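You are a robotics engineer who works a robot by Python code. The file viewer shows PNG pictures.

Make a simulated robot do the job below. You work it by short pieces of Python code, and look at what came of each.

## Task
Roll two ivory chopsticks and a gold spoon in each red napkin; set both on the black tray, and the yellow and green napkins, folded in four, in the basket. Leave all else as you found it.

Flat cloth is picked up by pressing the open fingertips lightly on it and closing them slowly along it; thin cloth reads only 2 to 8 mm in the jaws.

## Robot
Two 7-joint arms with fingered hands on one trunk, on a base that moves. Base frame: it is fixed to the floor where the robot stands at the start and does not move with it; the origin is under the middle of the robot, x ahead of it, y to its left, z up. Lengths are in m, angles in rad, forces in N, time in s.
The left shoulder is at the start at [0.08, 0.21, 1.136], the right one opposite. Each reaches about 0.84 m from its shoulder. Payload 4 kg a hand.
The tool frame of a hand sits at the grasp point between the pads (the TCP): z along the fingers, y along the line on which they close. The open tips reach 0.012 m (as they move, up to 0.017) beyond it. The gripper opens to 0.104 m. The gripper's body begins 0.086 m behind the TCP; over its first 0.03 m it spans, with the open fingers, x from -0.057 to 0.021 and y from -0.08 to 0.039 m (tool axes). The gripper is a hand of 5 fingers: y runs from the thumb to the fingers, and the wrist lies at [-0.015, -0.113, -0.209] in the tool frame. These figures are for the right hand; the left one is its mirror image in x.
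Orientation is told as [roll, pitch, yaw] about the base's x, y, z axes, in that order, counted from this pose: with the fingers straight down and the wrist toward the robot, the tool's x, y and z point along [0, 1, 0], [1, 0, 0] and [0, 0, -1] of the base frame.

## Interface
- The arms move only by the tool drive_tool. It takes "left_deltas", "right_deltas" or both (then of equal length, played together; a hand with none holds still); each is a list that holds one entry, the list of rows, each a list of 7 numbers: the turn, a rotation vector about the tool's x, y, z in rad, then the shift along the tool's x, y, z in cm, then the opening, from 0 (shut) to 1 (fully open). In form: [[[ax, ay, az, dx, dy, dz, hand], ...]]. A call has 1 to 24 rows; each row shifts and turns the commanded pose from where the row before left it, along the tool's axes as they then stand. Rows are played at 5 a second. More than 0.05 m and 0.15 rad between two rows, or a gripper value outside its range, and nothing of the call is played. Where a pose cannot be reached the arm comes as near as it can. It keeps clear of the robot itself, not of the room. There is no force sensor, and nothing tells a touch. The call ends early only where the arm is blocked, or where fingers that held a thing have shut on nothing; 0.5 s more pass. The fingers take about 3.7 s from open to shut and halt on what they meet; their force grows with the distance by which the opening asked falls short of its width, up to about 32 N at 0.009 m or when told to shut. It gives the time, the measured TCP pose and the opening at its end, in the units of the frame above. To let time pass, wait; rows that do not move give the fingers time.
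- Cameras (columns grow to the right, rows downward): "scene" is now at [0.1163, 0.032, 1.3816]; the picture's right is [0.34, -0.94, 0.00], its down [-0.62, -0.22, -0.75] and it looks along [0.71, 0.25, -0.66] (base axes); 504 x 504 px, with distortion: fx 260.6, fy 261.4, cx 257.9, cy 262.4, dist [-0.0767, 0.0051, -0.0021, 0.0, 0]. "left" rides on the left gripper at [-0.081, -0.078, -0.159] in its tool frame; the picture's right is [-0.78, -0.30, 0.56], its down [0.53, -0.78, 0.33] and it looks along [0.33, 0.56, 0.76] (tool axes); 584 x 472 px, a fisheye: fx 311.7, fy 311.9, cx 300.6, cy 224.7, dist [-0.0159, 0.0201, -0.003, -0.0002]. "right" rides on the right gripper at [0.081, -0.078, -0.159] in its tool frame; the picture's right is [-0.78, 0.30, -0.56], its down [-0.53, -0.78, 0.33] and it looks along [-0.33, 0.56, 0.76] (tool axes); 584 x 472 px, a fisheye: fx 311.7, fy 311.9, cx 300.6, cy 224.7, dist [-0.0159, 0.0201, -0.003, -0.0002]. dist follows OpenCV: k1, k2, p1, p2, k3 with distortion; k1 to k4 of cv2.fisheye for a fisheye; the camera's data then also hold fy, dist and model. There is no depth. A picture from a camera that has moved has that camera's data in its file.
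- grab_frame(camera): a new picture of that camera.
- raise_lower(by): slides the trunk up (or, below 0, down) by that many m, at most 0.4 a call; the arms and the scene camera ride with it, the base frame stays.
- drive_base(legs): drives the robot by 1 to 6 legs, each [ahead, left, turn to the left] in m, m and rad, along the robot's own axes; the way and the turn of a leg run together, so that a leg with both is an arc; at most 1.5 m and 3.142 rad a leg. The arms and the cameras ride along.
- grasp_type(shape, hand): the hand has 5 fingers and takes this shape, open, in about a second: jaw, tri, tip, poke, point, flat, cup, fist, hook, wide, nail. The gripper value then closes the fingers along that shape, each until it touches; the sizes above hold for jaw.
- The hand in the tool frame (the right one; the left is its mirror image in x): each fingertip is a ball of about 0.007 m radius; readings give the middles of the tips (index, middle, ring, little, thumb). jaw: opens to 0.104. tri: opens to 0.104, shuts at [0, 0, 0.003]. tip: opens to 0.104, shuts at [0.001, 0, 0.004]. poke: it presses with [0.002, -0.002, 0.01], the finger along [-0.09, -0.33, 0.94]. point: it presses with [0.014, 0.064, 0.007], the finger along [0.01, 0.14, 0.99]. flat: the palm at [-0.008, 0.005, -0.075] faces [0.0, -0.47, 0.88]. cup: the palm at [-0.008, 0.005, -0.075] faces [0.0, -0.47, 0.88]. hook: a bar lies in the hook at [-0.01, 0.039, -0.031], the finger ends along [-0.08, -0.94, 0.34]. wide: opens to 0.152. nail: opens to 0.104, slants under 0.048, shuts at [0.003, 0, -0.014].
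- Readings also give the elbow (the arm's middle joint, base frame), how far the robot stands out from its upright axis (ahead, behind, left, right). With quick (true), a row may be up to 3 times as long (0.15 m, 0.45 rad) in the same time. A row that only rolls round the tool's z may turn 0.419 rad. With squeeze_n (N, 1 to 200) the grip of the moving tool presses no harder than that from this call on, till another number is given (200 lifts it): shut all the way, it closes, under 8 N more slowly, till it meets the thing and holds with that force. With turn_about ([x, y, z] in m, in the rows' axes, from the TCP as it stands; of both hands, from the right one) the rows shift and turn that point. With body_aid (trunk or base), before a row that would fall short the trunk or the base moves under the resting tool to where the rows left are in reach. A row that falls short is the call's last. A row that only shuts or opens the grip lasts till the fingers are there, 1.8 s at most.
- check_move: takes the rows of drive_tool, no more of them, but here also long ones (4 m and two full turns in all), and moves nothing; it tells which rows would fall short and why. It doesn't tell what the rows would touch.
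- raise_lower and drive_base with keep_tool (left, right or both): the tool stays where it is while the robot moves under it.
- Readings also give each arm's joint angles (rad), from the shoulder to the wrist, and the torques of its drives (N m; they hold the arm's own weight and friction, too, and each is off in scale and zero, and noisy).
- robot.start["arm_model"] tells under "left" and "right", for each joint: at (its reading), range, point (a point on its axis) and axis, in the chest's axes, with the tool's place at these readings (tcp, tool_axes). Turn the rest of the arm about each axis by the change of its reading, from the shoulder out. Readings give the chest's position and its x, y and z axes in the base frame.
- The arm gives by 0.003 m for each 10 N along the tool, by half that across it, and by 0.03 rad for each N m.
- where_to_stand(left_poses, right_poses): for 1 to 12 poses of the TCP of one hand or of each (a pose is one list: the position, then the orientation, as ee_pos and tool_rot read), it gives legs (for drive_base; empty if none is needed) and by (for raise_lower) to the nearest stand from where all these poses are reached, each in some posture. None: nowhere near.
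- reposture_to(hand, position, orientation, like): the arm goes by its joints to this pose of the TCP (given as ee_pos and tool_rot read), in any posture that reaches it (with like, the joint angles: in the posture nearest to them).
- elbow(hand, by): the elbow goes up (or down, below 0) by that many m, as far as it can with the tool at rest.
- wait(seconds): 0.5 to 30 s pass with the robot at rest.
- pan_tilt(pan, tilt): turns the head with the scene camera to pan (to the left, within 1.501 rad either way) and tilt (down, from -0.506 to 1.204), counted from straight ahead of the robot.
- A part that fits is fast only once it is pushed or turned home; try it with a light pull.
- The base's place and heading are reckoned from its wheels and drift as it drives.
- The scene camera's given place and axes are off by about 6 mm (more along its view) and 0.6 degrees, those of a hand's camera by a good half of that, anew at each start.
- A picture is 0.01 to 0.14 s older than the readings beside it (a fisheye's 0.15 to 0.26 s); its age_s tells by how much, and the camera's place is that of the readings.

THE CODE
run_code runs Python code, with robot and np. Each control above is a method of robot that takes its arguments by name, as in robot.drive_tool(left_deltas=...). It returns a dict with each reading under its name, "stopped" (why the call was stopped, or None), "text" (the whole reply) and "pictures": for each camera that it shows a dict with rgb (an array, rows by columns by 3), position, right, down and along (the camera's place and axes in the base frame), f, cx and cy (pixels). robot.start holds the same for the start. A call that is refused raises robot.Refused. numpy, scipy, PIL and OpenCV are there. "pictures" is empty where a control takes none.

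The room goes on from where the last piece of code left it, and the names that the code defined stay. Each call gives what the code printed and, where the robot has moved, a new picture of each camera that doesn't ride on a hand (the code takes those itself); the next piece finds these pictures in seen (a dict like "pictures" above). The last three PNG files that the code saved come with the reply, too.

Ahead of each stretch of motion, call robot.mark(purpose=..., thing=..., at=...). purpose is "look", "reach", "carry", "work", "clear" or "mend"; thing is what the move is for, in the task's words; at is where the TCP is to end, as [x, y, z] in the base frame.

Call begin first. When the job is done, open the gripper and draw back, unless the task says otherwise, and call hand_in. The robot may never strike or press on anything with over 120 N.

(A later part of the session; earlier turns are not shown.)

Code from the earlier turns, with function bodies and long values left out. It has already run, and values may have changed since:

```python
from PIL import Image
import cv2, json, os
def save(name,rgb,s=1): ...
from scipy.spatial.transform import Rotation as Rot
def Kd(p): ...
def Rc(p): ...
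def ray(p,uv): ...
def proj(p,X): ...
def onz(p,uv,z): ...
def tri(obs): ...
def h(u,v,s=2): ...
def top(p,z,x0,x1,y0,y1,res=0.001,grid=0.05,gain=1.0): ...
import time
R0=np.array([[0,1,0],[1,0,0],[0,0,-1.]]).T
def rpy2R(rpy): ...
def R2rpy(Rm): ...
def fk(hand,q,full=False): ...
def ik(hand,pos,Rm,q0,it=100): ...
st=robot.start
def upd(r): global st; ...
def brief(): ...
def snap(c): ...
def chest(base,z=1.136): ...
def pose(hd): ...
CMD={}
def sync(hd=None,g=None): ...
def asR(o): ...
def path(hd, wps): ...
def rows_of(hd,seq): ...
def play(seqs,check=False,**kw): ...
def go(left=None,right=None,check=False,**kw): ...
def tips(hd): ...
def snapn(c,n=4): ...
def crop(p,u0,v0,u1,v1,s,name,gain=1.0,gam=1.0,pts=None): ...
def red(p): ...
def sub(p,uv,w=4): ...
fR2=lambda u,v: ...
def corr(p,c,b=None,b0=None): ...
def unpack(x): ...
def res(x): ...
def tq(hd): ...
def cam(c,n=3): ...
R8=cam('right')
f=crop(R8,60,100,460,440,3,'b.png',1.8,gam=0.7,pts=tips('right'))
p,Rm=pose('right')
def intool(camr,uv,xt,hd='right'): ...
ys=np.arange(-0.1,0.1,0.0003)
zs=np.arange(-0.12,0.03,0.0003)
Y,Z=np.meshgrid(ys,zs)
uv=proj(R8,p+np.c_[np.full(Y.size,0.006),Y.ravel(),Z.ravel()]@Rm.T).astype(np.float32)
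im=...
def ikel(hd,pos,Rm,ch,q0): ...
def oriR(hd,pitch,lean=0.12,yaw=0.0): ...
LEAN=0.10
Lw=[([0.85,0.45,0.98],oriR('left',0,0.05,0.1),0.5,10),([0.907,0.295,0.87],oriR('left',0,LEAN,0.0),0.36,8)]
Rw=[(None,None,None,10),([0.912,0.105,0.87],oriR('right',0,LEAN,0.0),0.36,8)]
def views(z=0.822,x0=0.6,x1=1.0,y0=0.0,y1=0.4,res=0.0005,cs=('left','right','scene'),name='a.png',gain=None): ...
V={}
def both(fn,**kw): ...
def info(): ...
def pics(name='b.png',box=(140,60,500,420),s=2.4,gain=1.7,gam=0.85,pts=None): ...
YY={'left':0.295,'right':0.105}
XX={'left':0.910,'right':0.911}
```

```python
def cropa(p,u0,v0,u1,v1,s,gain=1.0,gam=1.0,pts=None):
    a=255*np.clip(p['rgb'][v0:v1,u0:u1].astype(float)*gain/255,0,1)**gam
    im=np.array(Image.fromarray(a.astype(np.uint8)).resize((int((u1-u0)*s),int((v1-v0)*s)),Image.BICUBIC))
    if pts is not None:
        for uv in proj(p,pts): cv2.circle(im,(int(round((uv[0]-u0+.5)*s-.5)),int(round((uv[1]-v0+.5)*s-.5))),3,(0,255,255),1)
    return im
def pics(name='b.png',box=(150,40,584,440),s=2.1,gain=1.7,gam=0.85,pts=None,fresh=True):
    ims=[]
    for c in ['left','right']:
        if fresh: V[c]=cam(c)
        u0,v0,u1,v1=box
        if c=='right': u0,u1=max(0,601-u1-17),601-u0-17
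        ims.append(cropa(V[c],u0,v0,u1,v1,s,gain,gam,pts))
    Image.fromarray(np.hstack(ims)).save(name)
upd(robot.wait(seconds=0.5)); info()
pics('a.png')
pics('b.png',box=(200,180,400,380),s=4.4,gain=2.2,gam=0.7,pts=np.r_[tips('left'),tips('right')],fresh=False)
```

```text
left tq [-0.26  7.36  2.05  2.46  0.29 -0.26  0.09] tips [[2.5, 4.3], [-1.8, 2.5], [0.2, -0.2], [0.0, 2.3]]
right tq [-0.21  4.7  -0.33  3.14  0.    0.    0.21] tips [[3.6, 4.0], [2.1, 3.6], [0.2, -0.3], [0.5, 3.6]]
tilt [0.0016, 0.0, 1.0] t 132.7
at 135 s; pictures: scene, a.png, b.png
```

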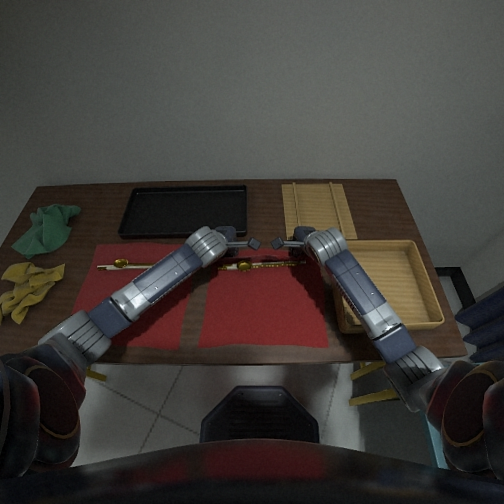

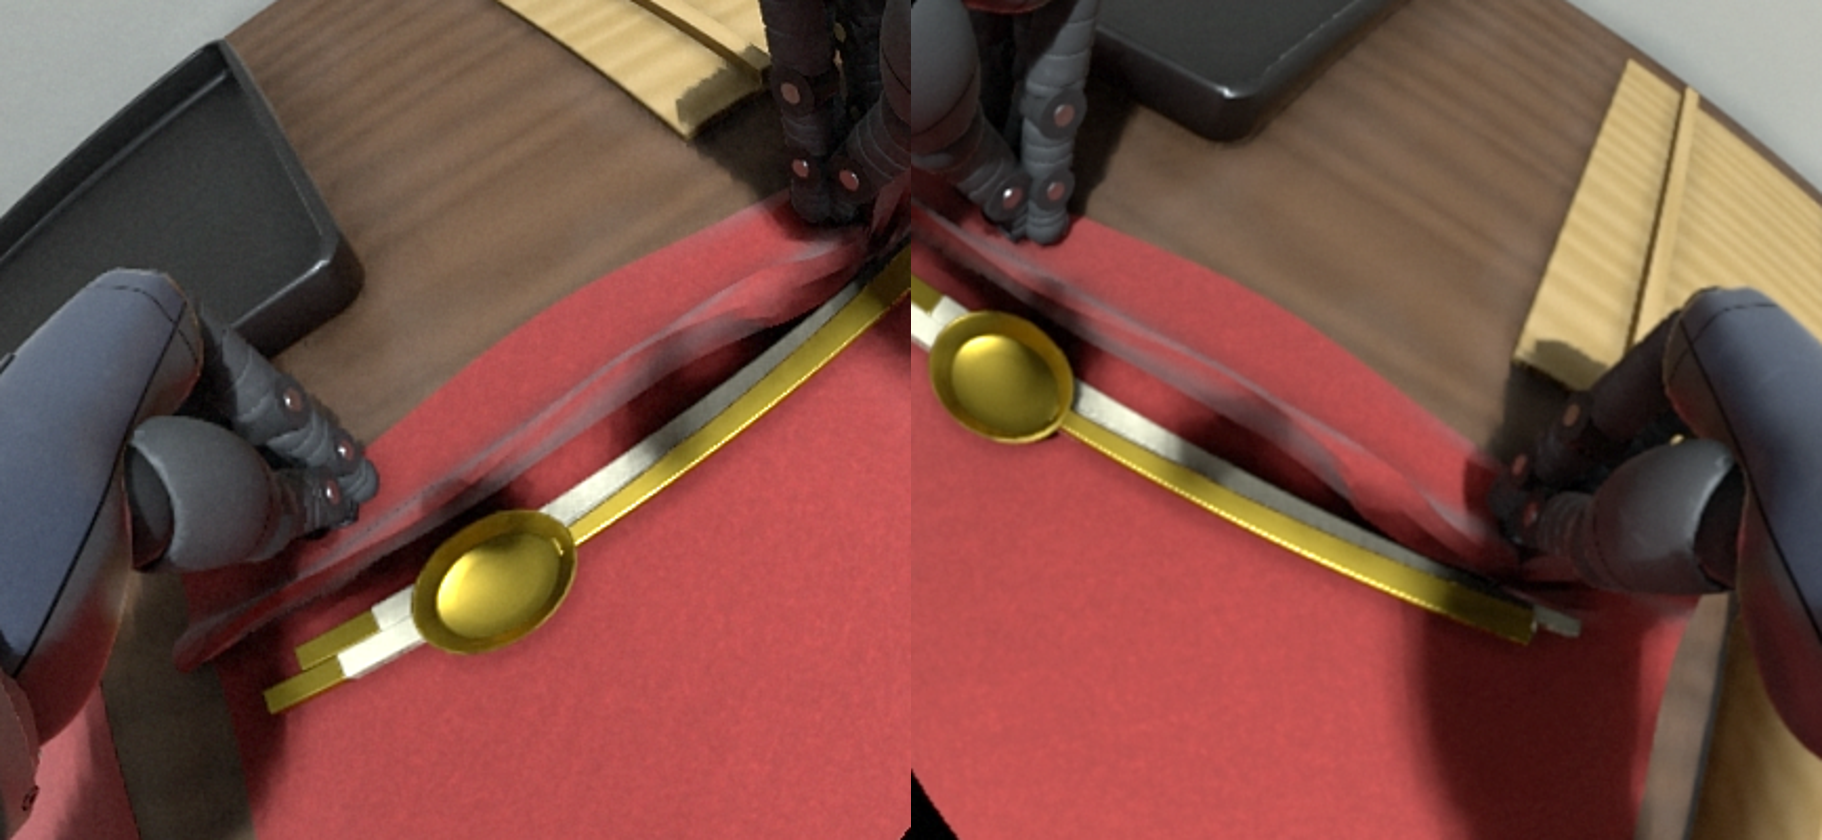

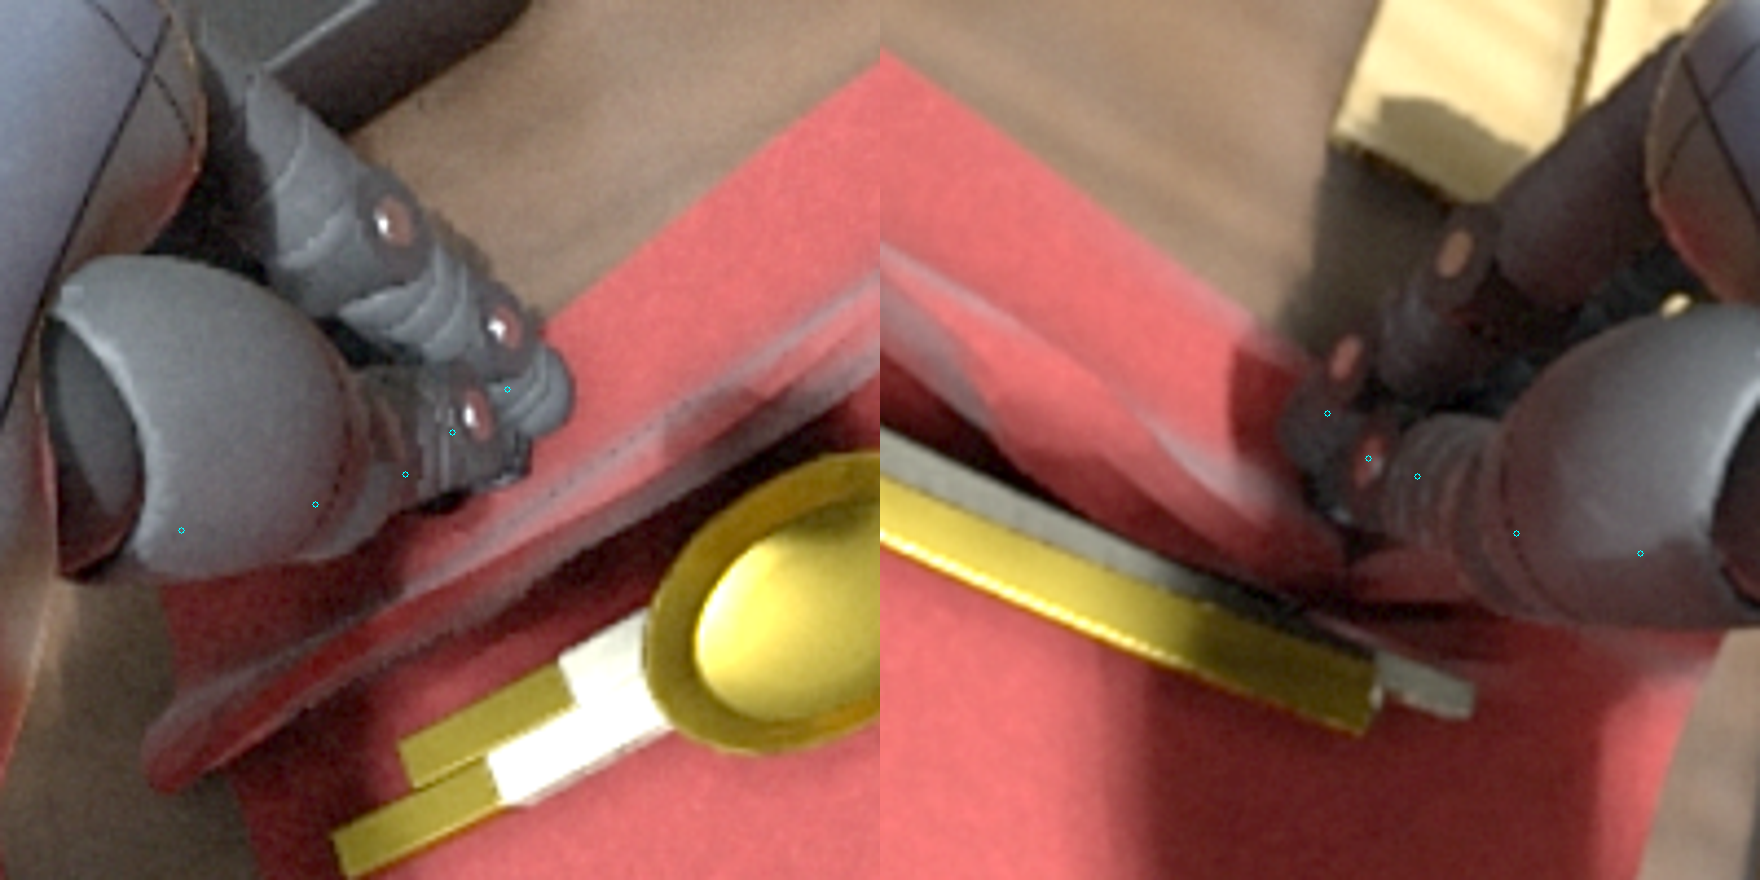

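```python
print(st['left_fingertips'],st['right_fingertips'])
robot.mark(purpose='mend',thing='red napkin',at=[0.911,0.105,0.83])
EASE=False
both(lambda k:[([XX[k]-0.014,YY[k],0.8285],None,0.12,3),([XX[k],YY[k],0.8285],None,0.36,6)],squeeze_n=12); info()
EASE=True
time.sleep(0.5); pics('a.png')
both(lambda k:[([XX[k],YY[k],0.827],oriR(k,-0.07,LEAN),None,2)]); info()
pics('b.png')
```

```text
[[-0.0083, 0.0025, 0.0043], [0.0113, -0.0018, 0.0025], [0.0265, 0.0002, -0.0002], [0.0438, 0.0018, -0.012], [0.0014, 0.0, 0.0023]] [[0.0074, 0.0036, 0.004], [-0.0101, 0.0021, 0.0036], [-0.0275, 0.0002, -0.0003], [-0.0429, 0.0019, -0.0119], [-0.0013, 0.0005, 0.0036]]
left at [0.9104 0.2935 0.8324] err mm [ 0.4 -1.5  3.9] rot err [ 0.001 -0.003 -0.002] w 0.0339 elbow [0.577, 0.543, 1.039]
right at [0.9113 0.1038 0.8314] err mm [ 0.3 -1.2  2.9] rot err [0.    0.    0.002] w 0.0342 elbow [0.532, -0.083, 0.998]
left tq [-0.47  8.12  2.28  2.32  0.29 -0.36 -0.04] tips [[24.9, 3.8], [24.5, 4.0], [26.3, 0.8], [-21.3, 1.9]]
right tq [ 0.48  6.14  0.21  3.96 -0.21  0.37  0.27] tips [[16.3, 3.2], [28.1, 2.5], [21.4, 0.2], [-16.4, 1.5]]
tilt [0.0017, 0.0, 1.0] t 137.1
left at [0.91   0.2932 0.8348] err mm [ 0.  -1.8  7.8] rot err [-0.003  0.004 -0.004] w 0.0357 elbow [0.572, 0.544, 1.035]
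right at [0.9118 0.1039 0.834 ] err mm [ 0.8 -1.1  7. ] rot err [ 0.003 -0.002  0.   ] w 0.0369 elbow [0.524, -0.081, 0.994]
left tq [-0.86  6.41  1.07  0.7   0.46 -0.46 -0.06] tips [[24.9, 3.8], [25.9, 3.8], [26.3, 0.8], [-27.9, 3.5]]
right tq [-0.68  4.63 -0.58  1.89  0.   -0.24  0.13] tips [[24.8, 4.4], [25.7, 3.5], [25.9, -0.6], [-26.0, 3.6]]
tilt [0.0004, 0.0, 1.0] t 138.6
at 139 s; pictures: scene, a.png, b.png
```

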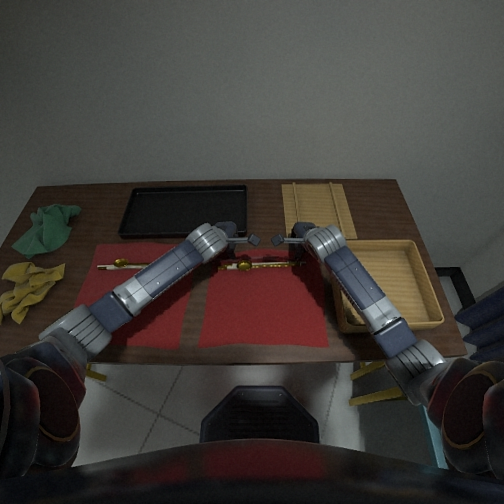

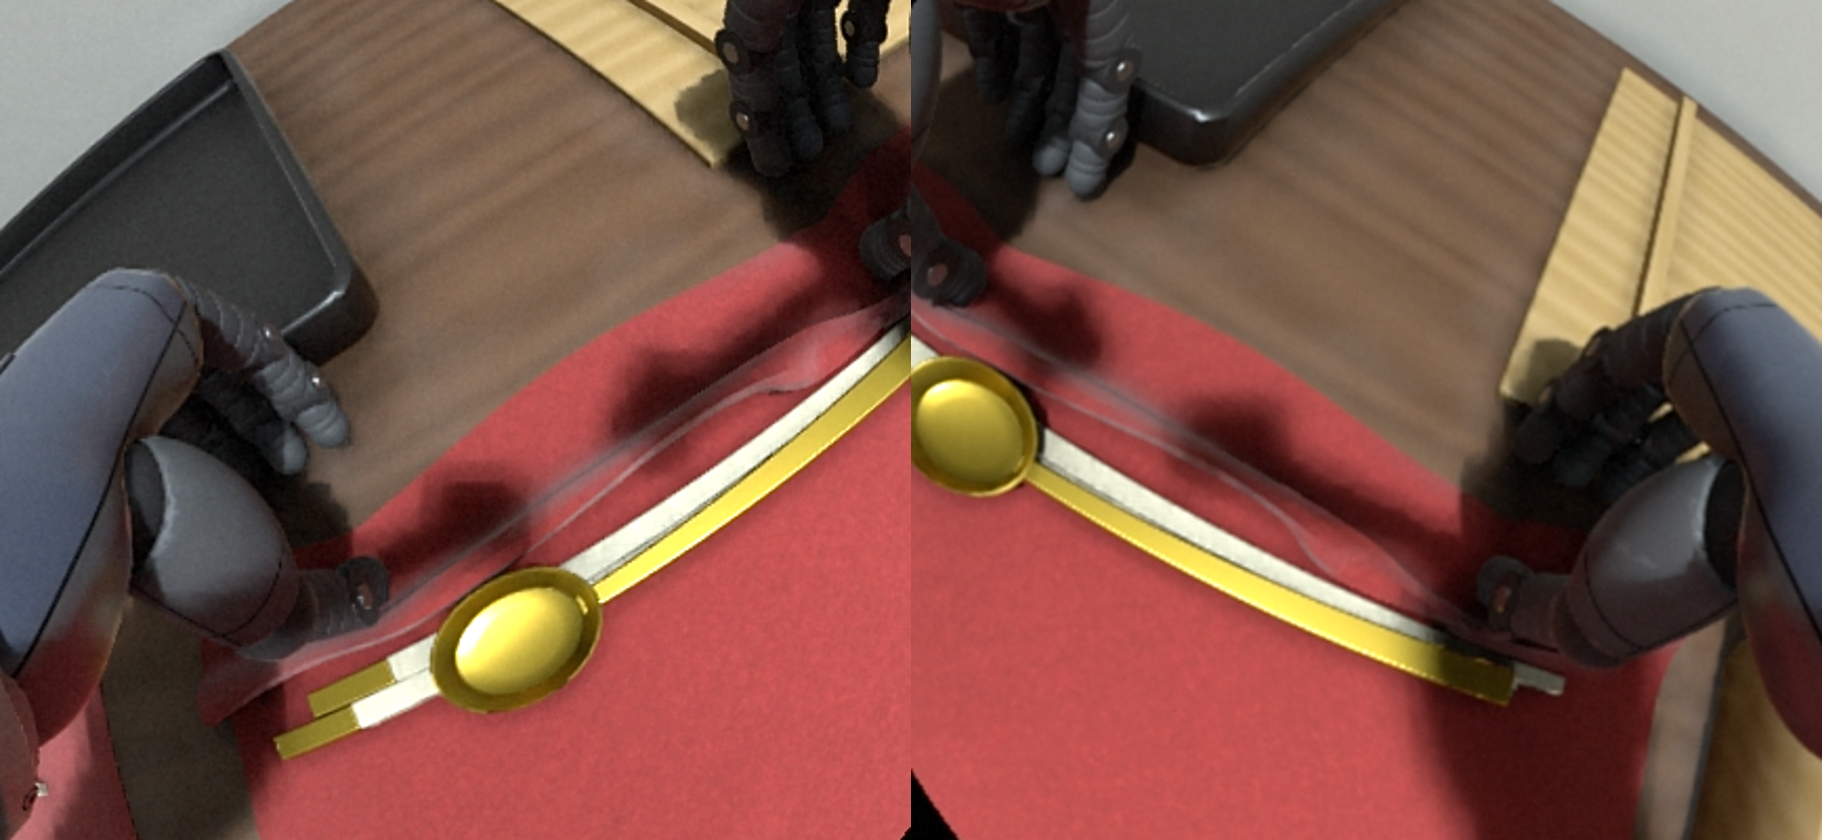

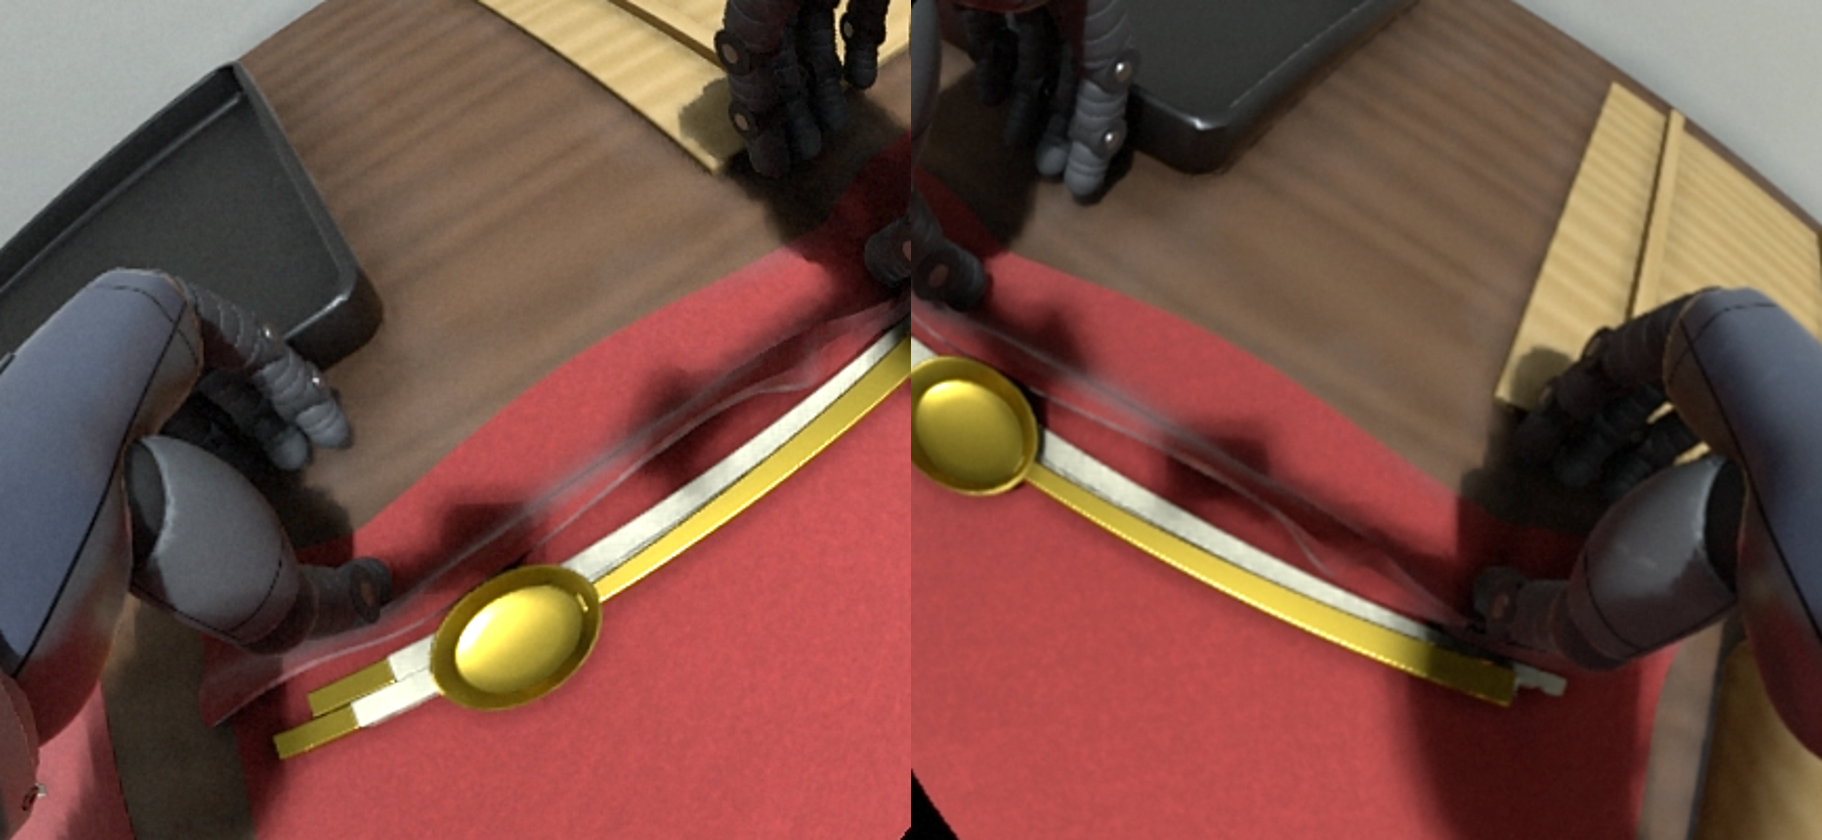

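```python
def hts():
    for k in ['left','right']: print(k,'pitch',st[k+'_tool_rot'][1],'tip z',np.round(tips(k)[[0,1,2,4],2],4),'x',np.round(tips(k)[[0,1,2,4],0],4))
    print('tilt',st['chest axes'][2])
hts()
for pit in [0.02,0.10]:
    both(lambda k:[([XX[k],YY[k],0.827],oriR(k,pit,LEAN),None,2)]); hts()
pics('b.png')
views(z=0.817,x0=0.78,cs=('left','right'))
```

```text
left pitch -0.066 tip z [0.8333 0.8315 0.8329 0.8294] x [0.935  0.9362 0.9366 0.8824]
right pitch -0.072 tip z [0.832  0.8312 0.8336 0.8285] x [0.9368 0.9378 0.9378 0.8861]
tilt [0.0004, 0.0, 1.0]
left at [0.911  0.2937 0.8327] err mm [ 1.  -1.3  5.7] rot err [ 0.004 -0.011 -0.002] w 0.0378 elbow [0.585, 0.542, 1.043]
right at [0.9122 0.1038 0.8325] err mm [ 1.2 -1.2  5.5] rot err [ 0.001 -0.013 -0.002] w 0.0387 elbow [0.5419, -0.084, 1.002]
left pitch 0.009 tip z [0.8293 0.8287 0.8291 0.8306] x [0.9359 0.9361 0.9373 0.8814]
right pitch 0.007 tip z [0.8286 0.828  0.8302 0.8289] x [0.937  0.9385 0.938  0.881 ]
tilt [0.0013, -0.0001, 1.0]
left at [0.912  0.2936 0.8346] err mm [ 2.  -1.4  7.6] rot err [ 0.006 -0.018 -0.006] w 0.0357 elbow [0.6, 0.538, 1.053]
right at [0.9131 0.1038 0.8349] err mm [ 2.1 -1.2  7.9] rot err [-0.002 -0.021  0.   ] w 0.0378 elbow [0.56, -0.085, 1.011]
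left pitch 0.082 tip z [0.8294 0.8288 0.8291 0.8337] x [0.9365 0.9368 0.9381 0.8852]
right pitch 0.079 tip z [0.8292 0.8276 0.83   0.8341] x [0.9375 0.9386 0.9374 0.8859]
tilt [0.0006, 0.0001, 1.0]
at 141 s; pictures: scene, b.png, a.png
```

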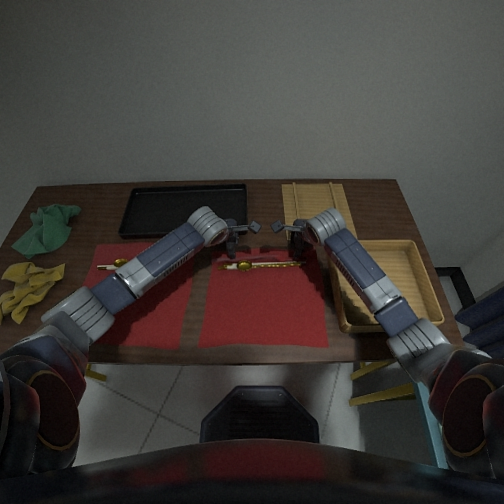

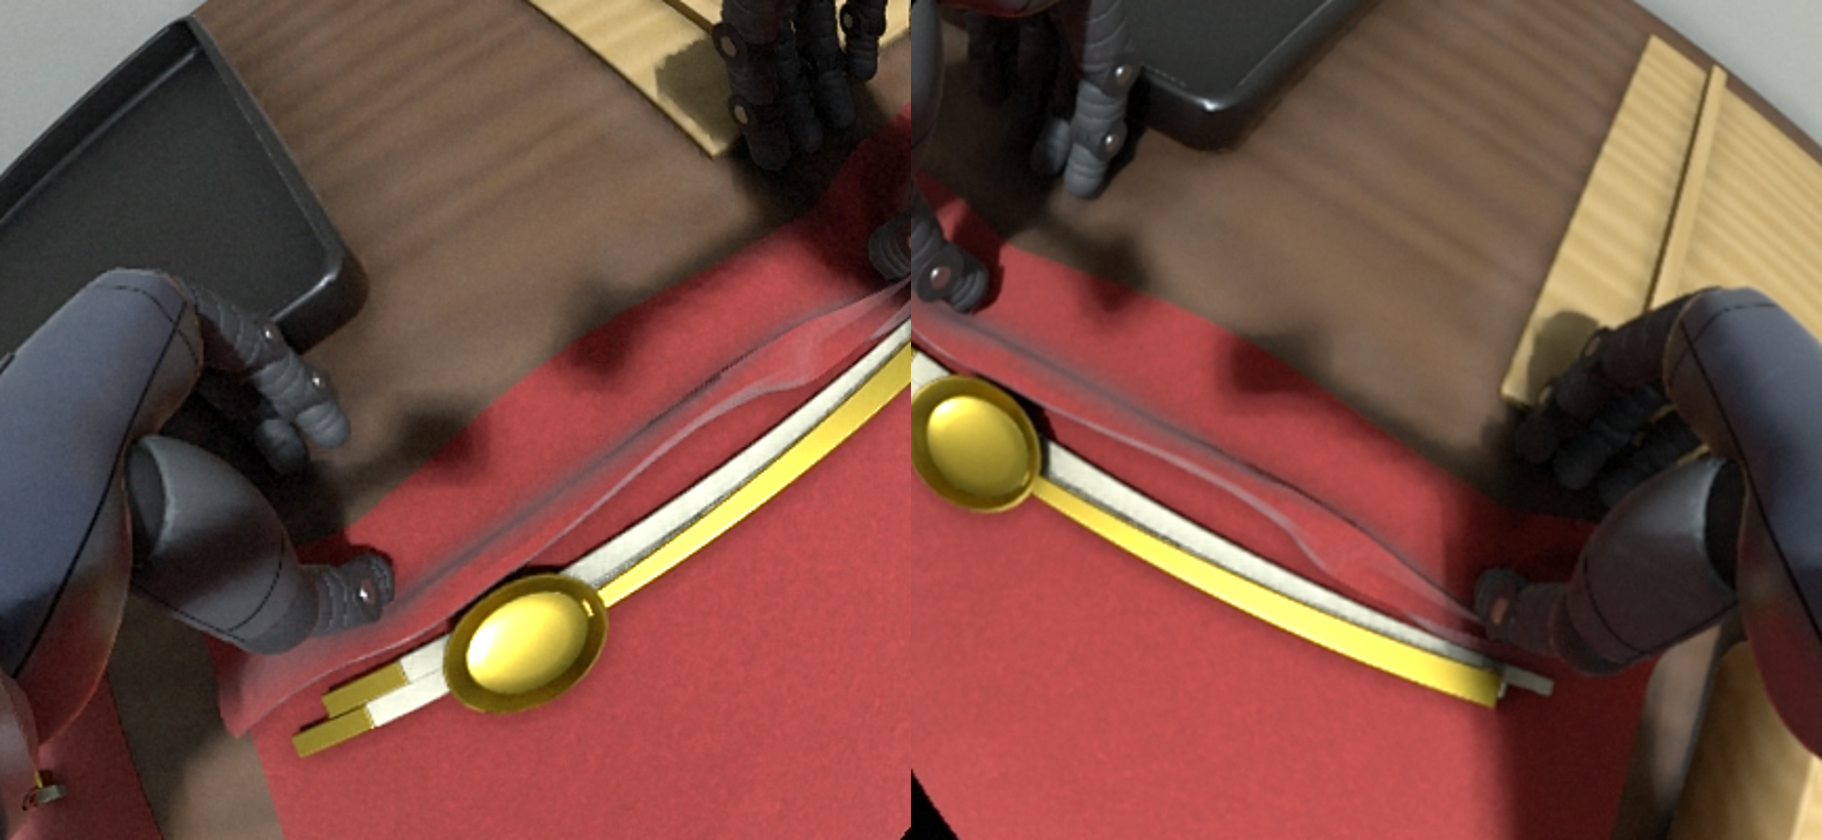

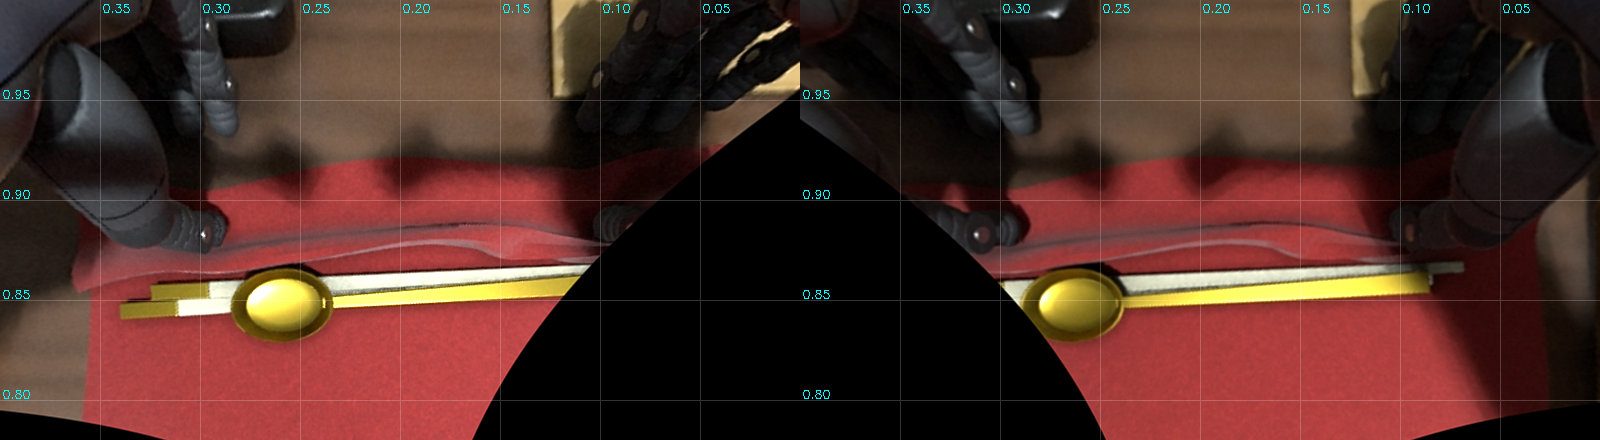

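```python
robot.mark(purpose='work',thing='red napkin',at=[0.925,0.105,0.83])
both(lambda k:[([XX[k],YY[k],0.828],oriR(k,-0.03,LEAN),None,2)]); hts()
def slowclose(hands,g1,dx,pit=None,step=0.03,hold=1,**kw):
    # small steps of the opening, the hand sliding along with them
    seqs={}
    for k in hands:
        p,Rm,g=CMD[k]; n=int(np.ceil((g-g1)/step-1e-6)); s=[]
        d=np.array(dx[k] if isinstance(dx,dict) else dx,float)
        rv=np.zeros(3) if pit is None else Rot.from_matrix(pit[k]@Rm.T).as_rotvec()
        for i in range(1,n*hold+1):
            a=i/(n*hold); b=np.ceil(i/hold)/n
            s.append((p+d*a,Rot.from_rotvec(rv*a).as_matrix()@Rm,g+(g1-g)*b))
        seqs[k]=s
    return play(seqs,**kw)
slowclose(['left','right'],0.15,[0.011,0,0],{k:oriR(k,-0.05,LEAN) for k in YY},squeeze_n=7); hts(); info()
pics('b.png')
```

```text
left at [0.9094 0.2939 0.8336] err mm [-0.6 -1.1  5.6] rot err [ 0.004 -0.008 -0.002] w 0.0342 elbow [0.578, 0.545, 1.04]
right at [0.9114 0.1038 0.8327] err mm [ 0.4 -1.2  4.7] rot err [ 0.005 -0.008 -0.002] w 0.0378 elbow [0.531, -0.081, 0.997]
left pitch -0.038 tip z [0.8314 0.8283 0.8312 0.8296] x [0.9344 0.9363 0.9359 0.8832]
right pitch -0.038 tip z [0.8299 0.8284 0.8309 0.8288] x [0.9363 0.9376 0.9388 0.8844]
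tilt [0.0005, -0.0001, 1.0]
left at [0.9215 0.2937 0.8306] err mm [ 0.5 -1.3  2.6] rot err [ 0.004  0.001 -0.003] w 0.0201 elbow [0.583, 0.541, 1.042]
right at [0.9231 0.1042 0.8308] err mm [ 1.1 -0.8  2.8] rot err [ 0.001 -0.006  0.   ] w 0.015 elbow [0.537, -0.081, 1.0]
left pitch -0.049 tip z [0.8296 0.8281 0.8282 0.8305] x [0.9336 0.9361 0.9336 0.9125]
right pitch -0.056 tip z [0.8293 0.8289 0.8289 0.8302] x [0.9334 0.9353 0.9332 0.9152]
tilt [0.0021, 0.0, 1.0]
left tq [-0.01  9.07  3.02  2.91 -0.09  0.12  0.14] tips [[12.1, 2.1], [14.4, 2.1], [11.9, 0.3], [-9.0, -0.2]]
right tq [-0.19  6.97  0.56  3.76 -0.13  0.23  0.22] tips [[10.2, 2.7], [12.1, 1.4], [10.0, -0.2], [-7.9, 0.2]]
tilt [0.0021, 0.0, 1.0] t 143.4
at 143 s; pictures: scene, b.png
```

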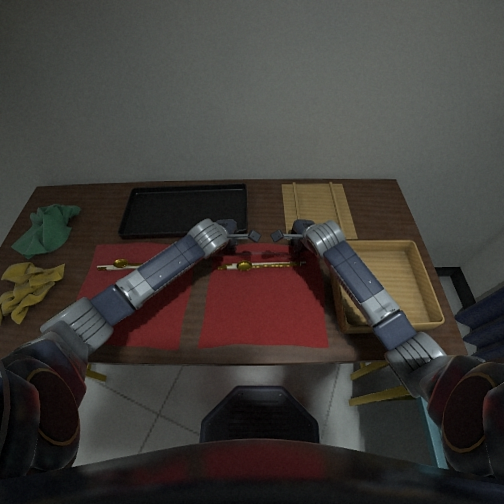

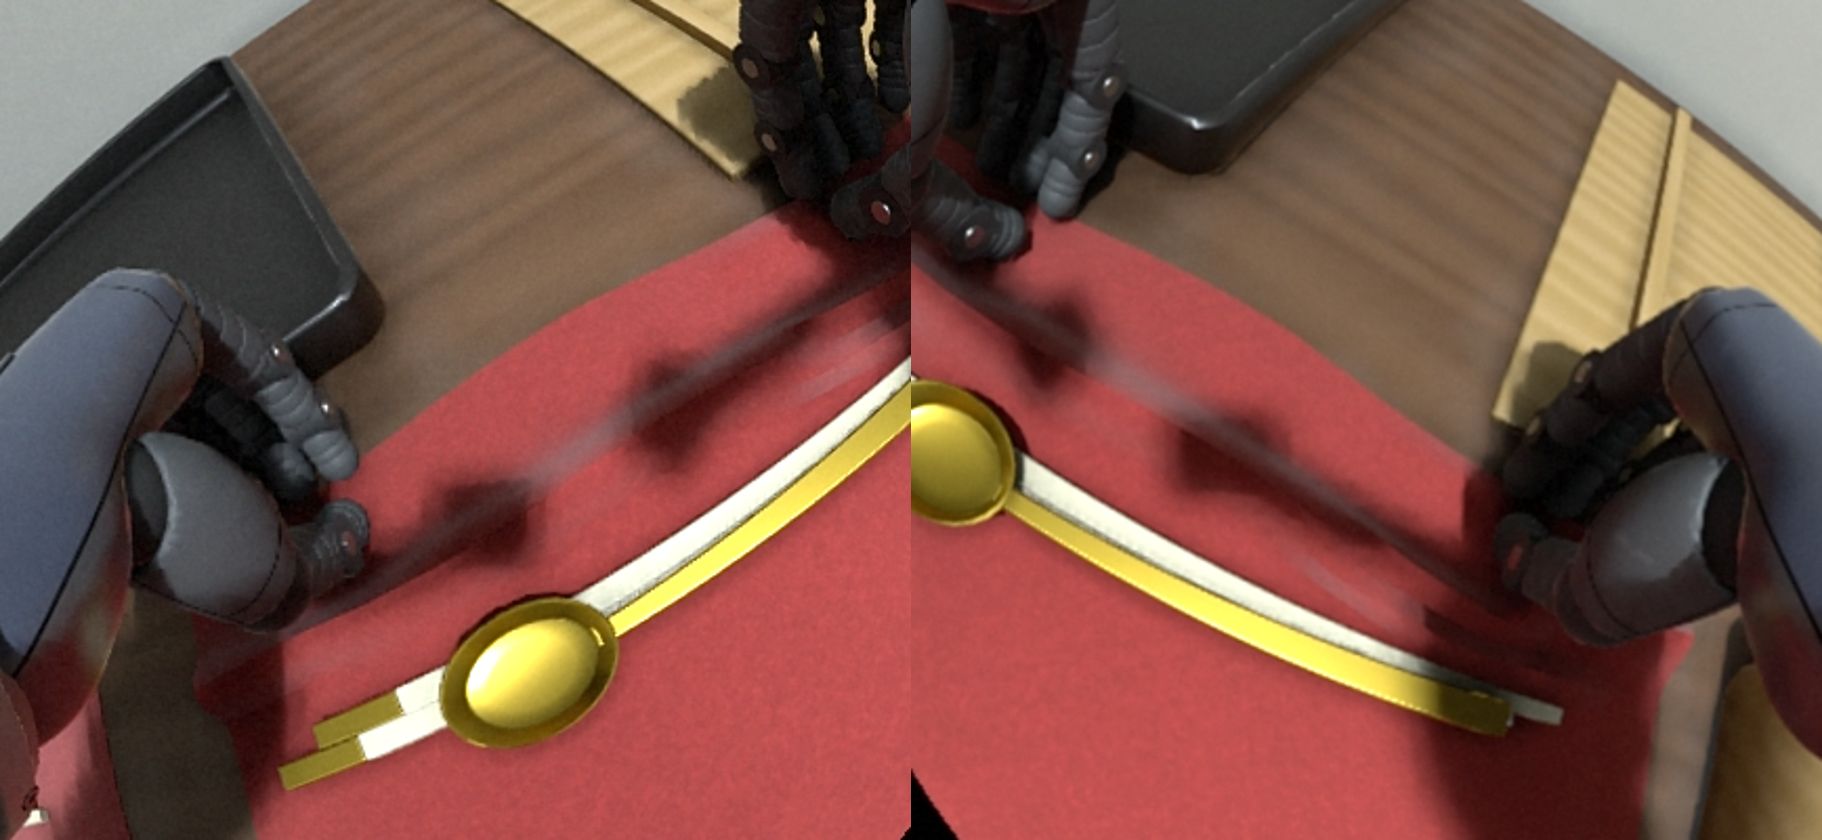

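```python
robot.mark(purpose='mend',thing='red napkin',at=[0.907,0.105,0.845])
both(lambda k:[([0.921,YY[k],0.846],None,None,2),([0.907,YY[k],0.850],oriR(k,-0.03,LEAN),0.38,4)])
time.sleep(0.5)
views(z=0.818,x0=0.78,cs=('left','right')); pics('b.png',fresh=False); hts()
```

```text
left at [0.9067 0.2951 0.85  ] err mm [-0.3  0.1  0. ] rot err [ 0.002 -0.    -0.002] w 0.0381 elbow [0.577, 0.548, 1.041]
right at [0.9078 0.1044 0.8507] err mm [ 0.8 -0.6  0.7] rot err [ 0.001 -0.003  0.   ] w 0.0393 elbow [0.532, -0.085, 0.999]
left pitch -0.03 tip z [0.8476 0.8457 0.8484 0.8457] x [0.9337 0.9337 0.935  0.8792]
right pitch -0.033 tip z [0.8482 0.8466 0.8484 0.8475] x [0.9346 0.9347 0.9346 0.8805]
tilt [0.0027, 0.0, 1.0]
at 146 s; pictures: scene, a.png, b.png
```

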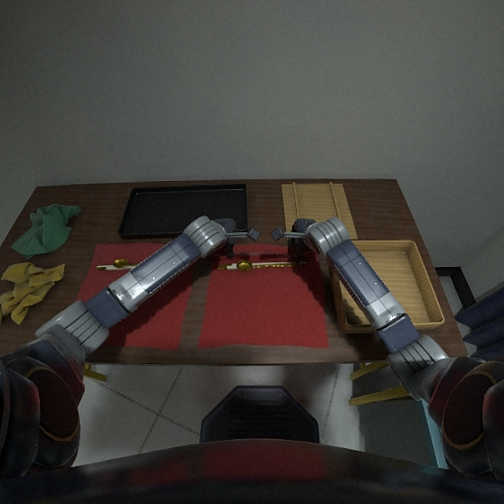

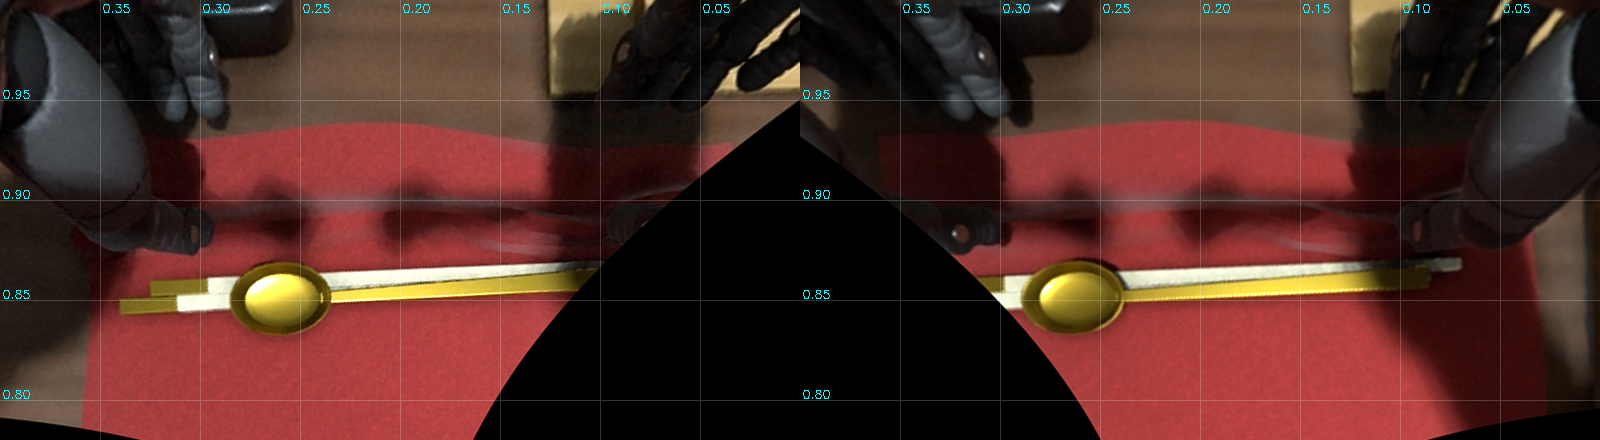

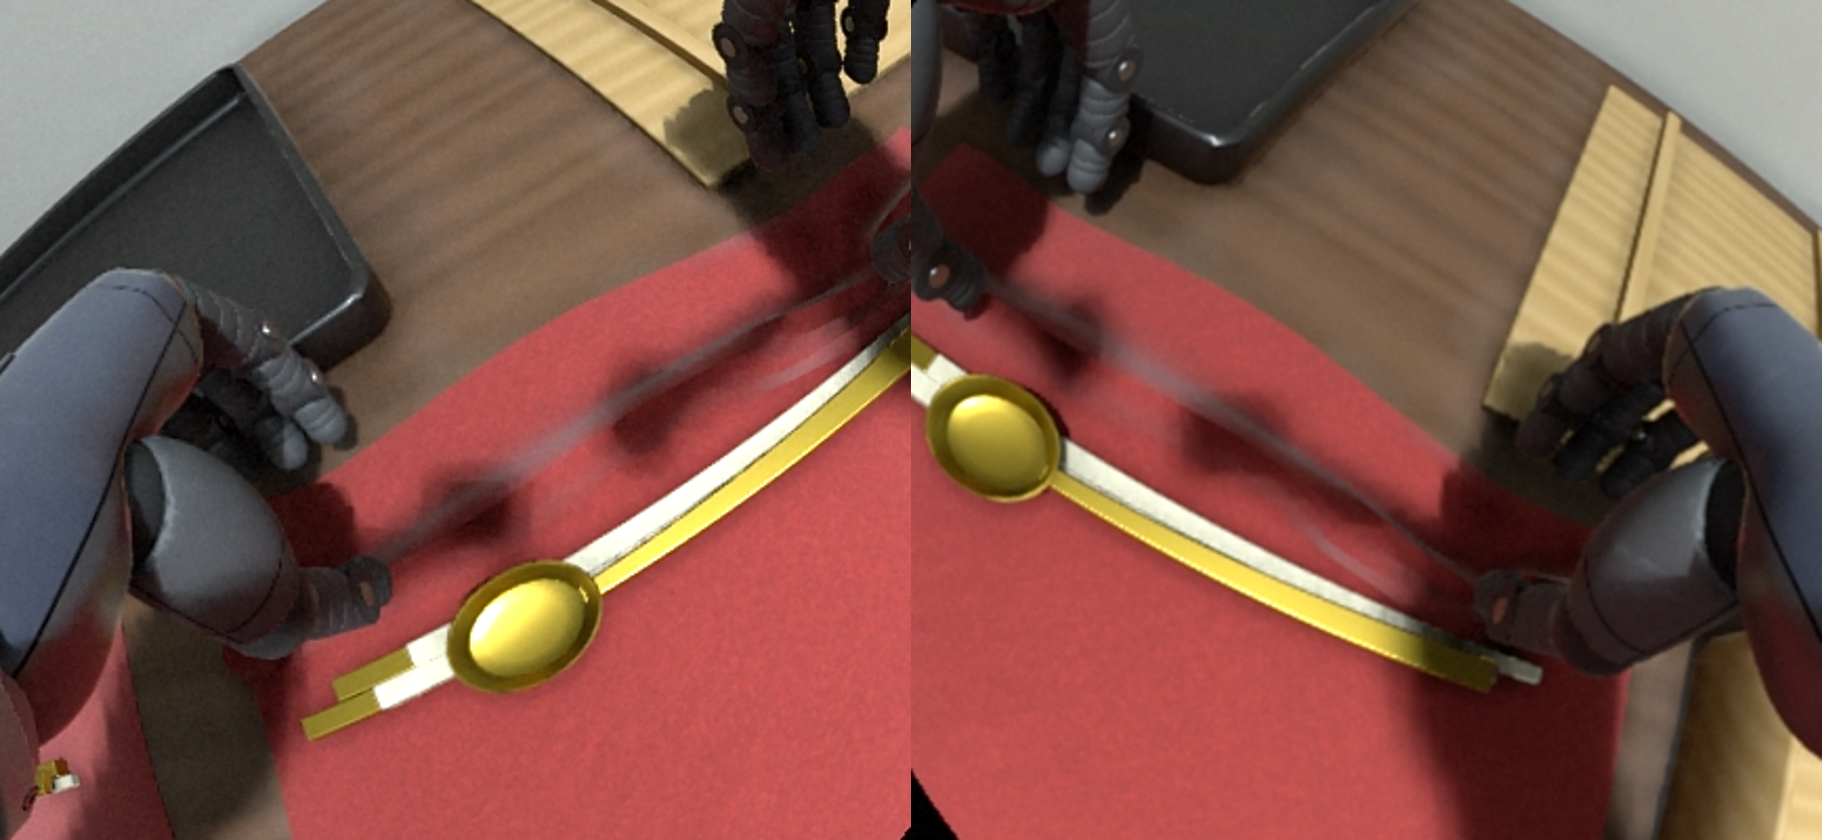

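```python
robot.mark(purpose='work',thing='red napkin',at=[0.895,0.105,0.83])
XX={'left':0.899,'right':0.901}
both(lambda k:[([XX[k],YY[k],0.843],oriR(k,-0.025,LEAN),0.32,2),([XX[k],YY[k],0.8285],None,None,3)]); hts()
slowclose(['left','right'],0.14,[-0.002,0,0],{k:oriR(k,-0.05,LEAN) for k in YY},hold=2,squeeze_n=7); hts()
pics('a.png')
both(lambda k:[(None,None,0.0,1)]); hts(); info()
time.sleep(0.5); pics('b.png')
```

```text
left at [0.8994 0.2948 0.8328] err mm [ 0.4 -0.2  4.3] rot err [ 0.     0.001 -0.003] w 0.0342 elbow [0.571, 0.547, 1.038]
right at [0.902  0.1045 0.8325] err mm [ 1.  -0.5  4. ] rot err [ 0.003 -0.006  0.   ] w 0.0336 elbow [0.523, -0.081, 0.995]
left pitch -0.024 tip z [0.8304 0.8275 0.8311 0.8291] x [0.9235 0.9225 0.9242 0.8741]
right pitch -0.031 tip z [0.83   0.8282 0.8307 0.8283] x [0.9271 0.9257 0.925  0.8785]
tilt [0.001, 0.0001, 1.0]
left at [0.8973 0.2952 0.8315] err mm [0.3 0.2 3. ] rot err [ 0.004 -0.004 -0.002] w 0.0144 elbow [0.562, 0.547, 1.032]
right at [0.8992 0.104  0.8311] err mm [ 0.2 -1.   2.6] rot err [-0.001 -0.001  0.002] w 0.0138 elbow [0.514, -0.079, 0.991]
left pitch -0.054 tip z [0.8304 0.8279 0.8291 0.8302] x [0.9095 0.9103 0.9065 0.8888]
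right pitch -0.051 tip z [0.8299 0.8293 0.8291 0.83  ] x [0.91   0.9118 0.908  0.8903]
tilt [0.0019, 0.0, 1.0]
left at [0.8976 0.2953 0.8314] err mm [0.6 0.3 2.9] rot err [ 0.004 -0.004 -0.002] w 0.0093 elbow [0.562, 0.547, 1.032]
right at [0.9001 0.1039 0.8309] err mm [ 1.1 -1.1  2.4] rot err [-0.002 -0.004  0.003] w 0.0117 elbow [0.514, -0.079, 0.991]
left pitch -0.054 tip z [0.8292 0.8277 0.8298 0.8301] x [0.9056 0.9094 0.9056 0.8924]
right pitch -0.054 tip z [0.8292 0.8283 0.8285 0.831 ] x [0.909  0.9098 0.9082 0.8948]
tilt [0.002, 0.0, 1.0]
left tq [ 0.04  6.93  1.95  2.77  0.19 -0.17  0.11] tips [[7.9, 3.2], [11.6, 3.4], [7.9, -0.6], [-5.3, 1.1]]
right tq [ 0.3   5.21  0.06  4.31 -0.27  0.19  0.18] tips [[8.8, 2.7], [9.5, 2.2], [7.9, 0.2], [-5.3, -0.3]]
tilt [0.002, 0.0, 1.0] t 151.1
at 151 s; pictures: scene, a.png, b.png
```

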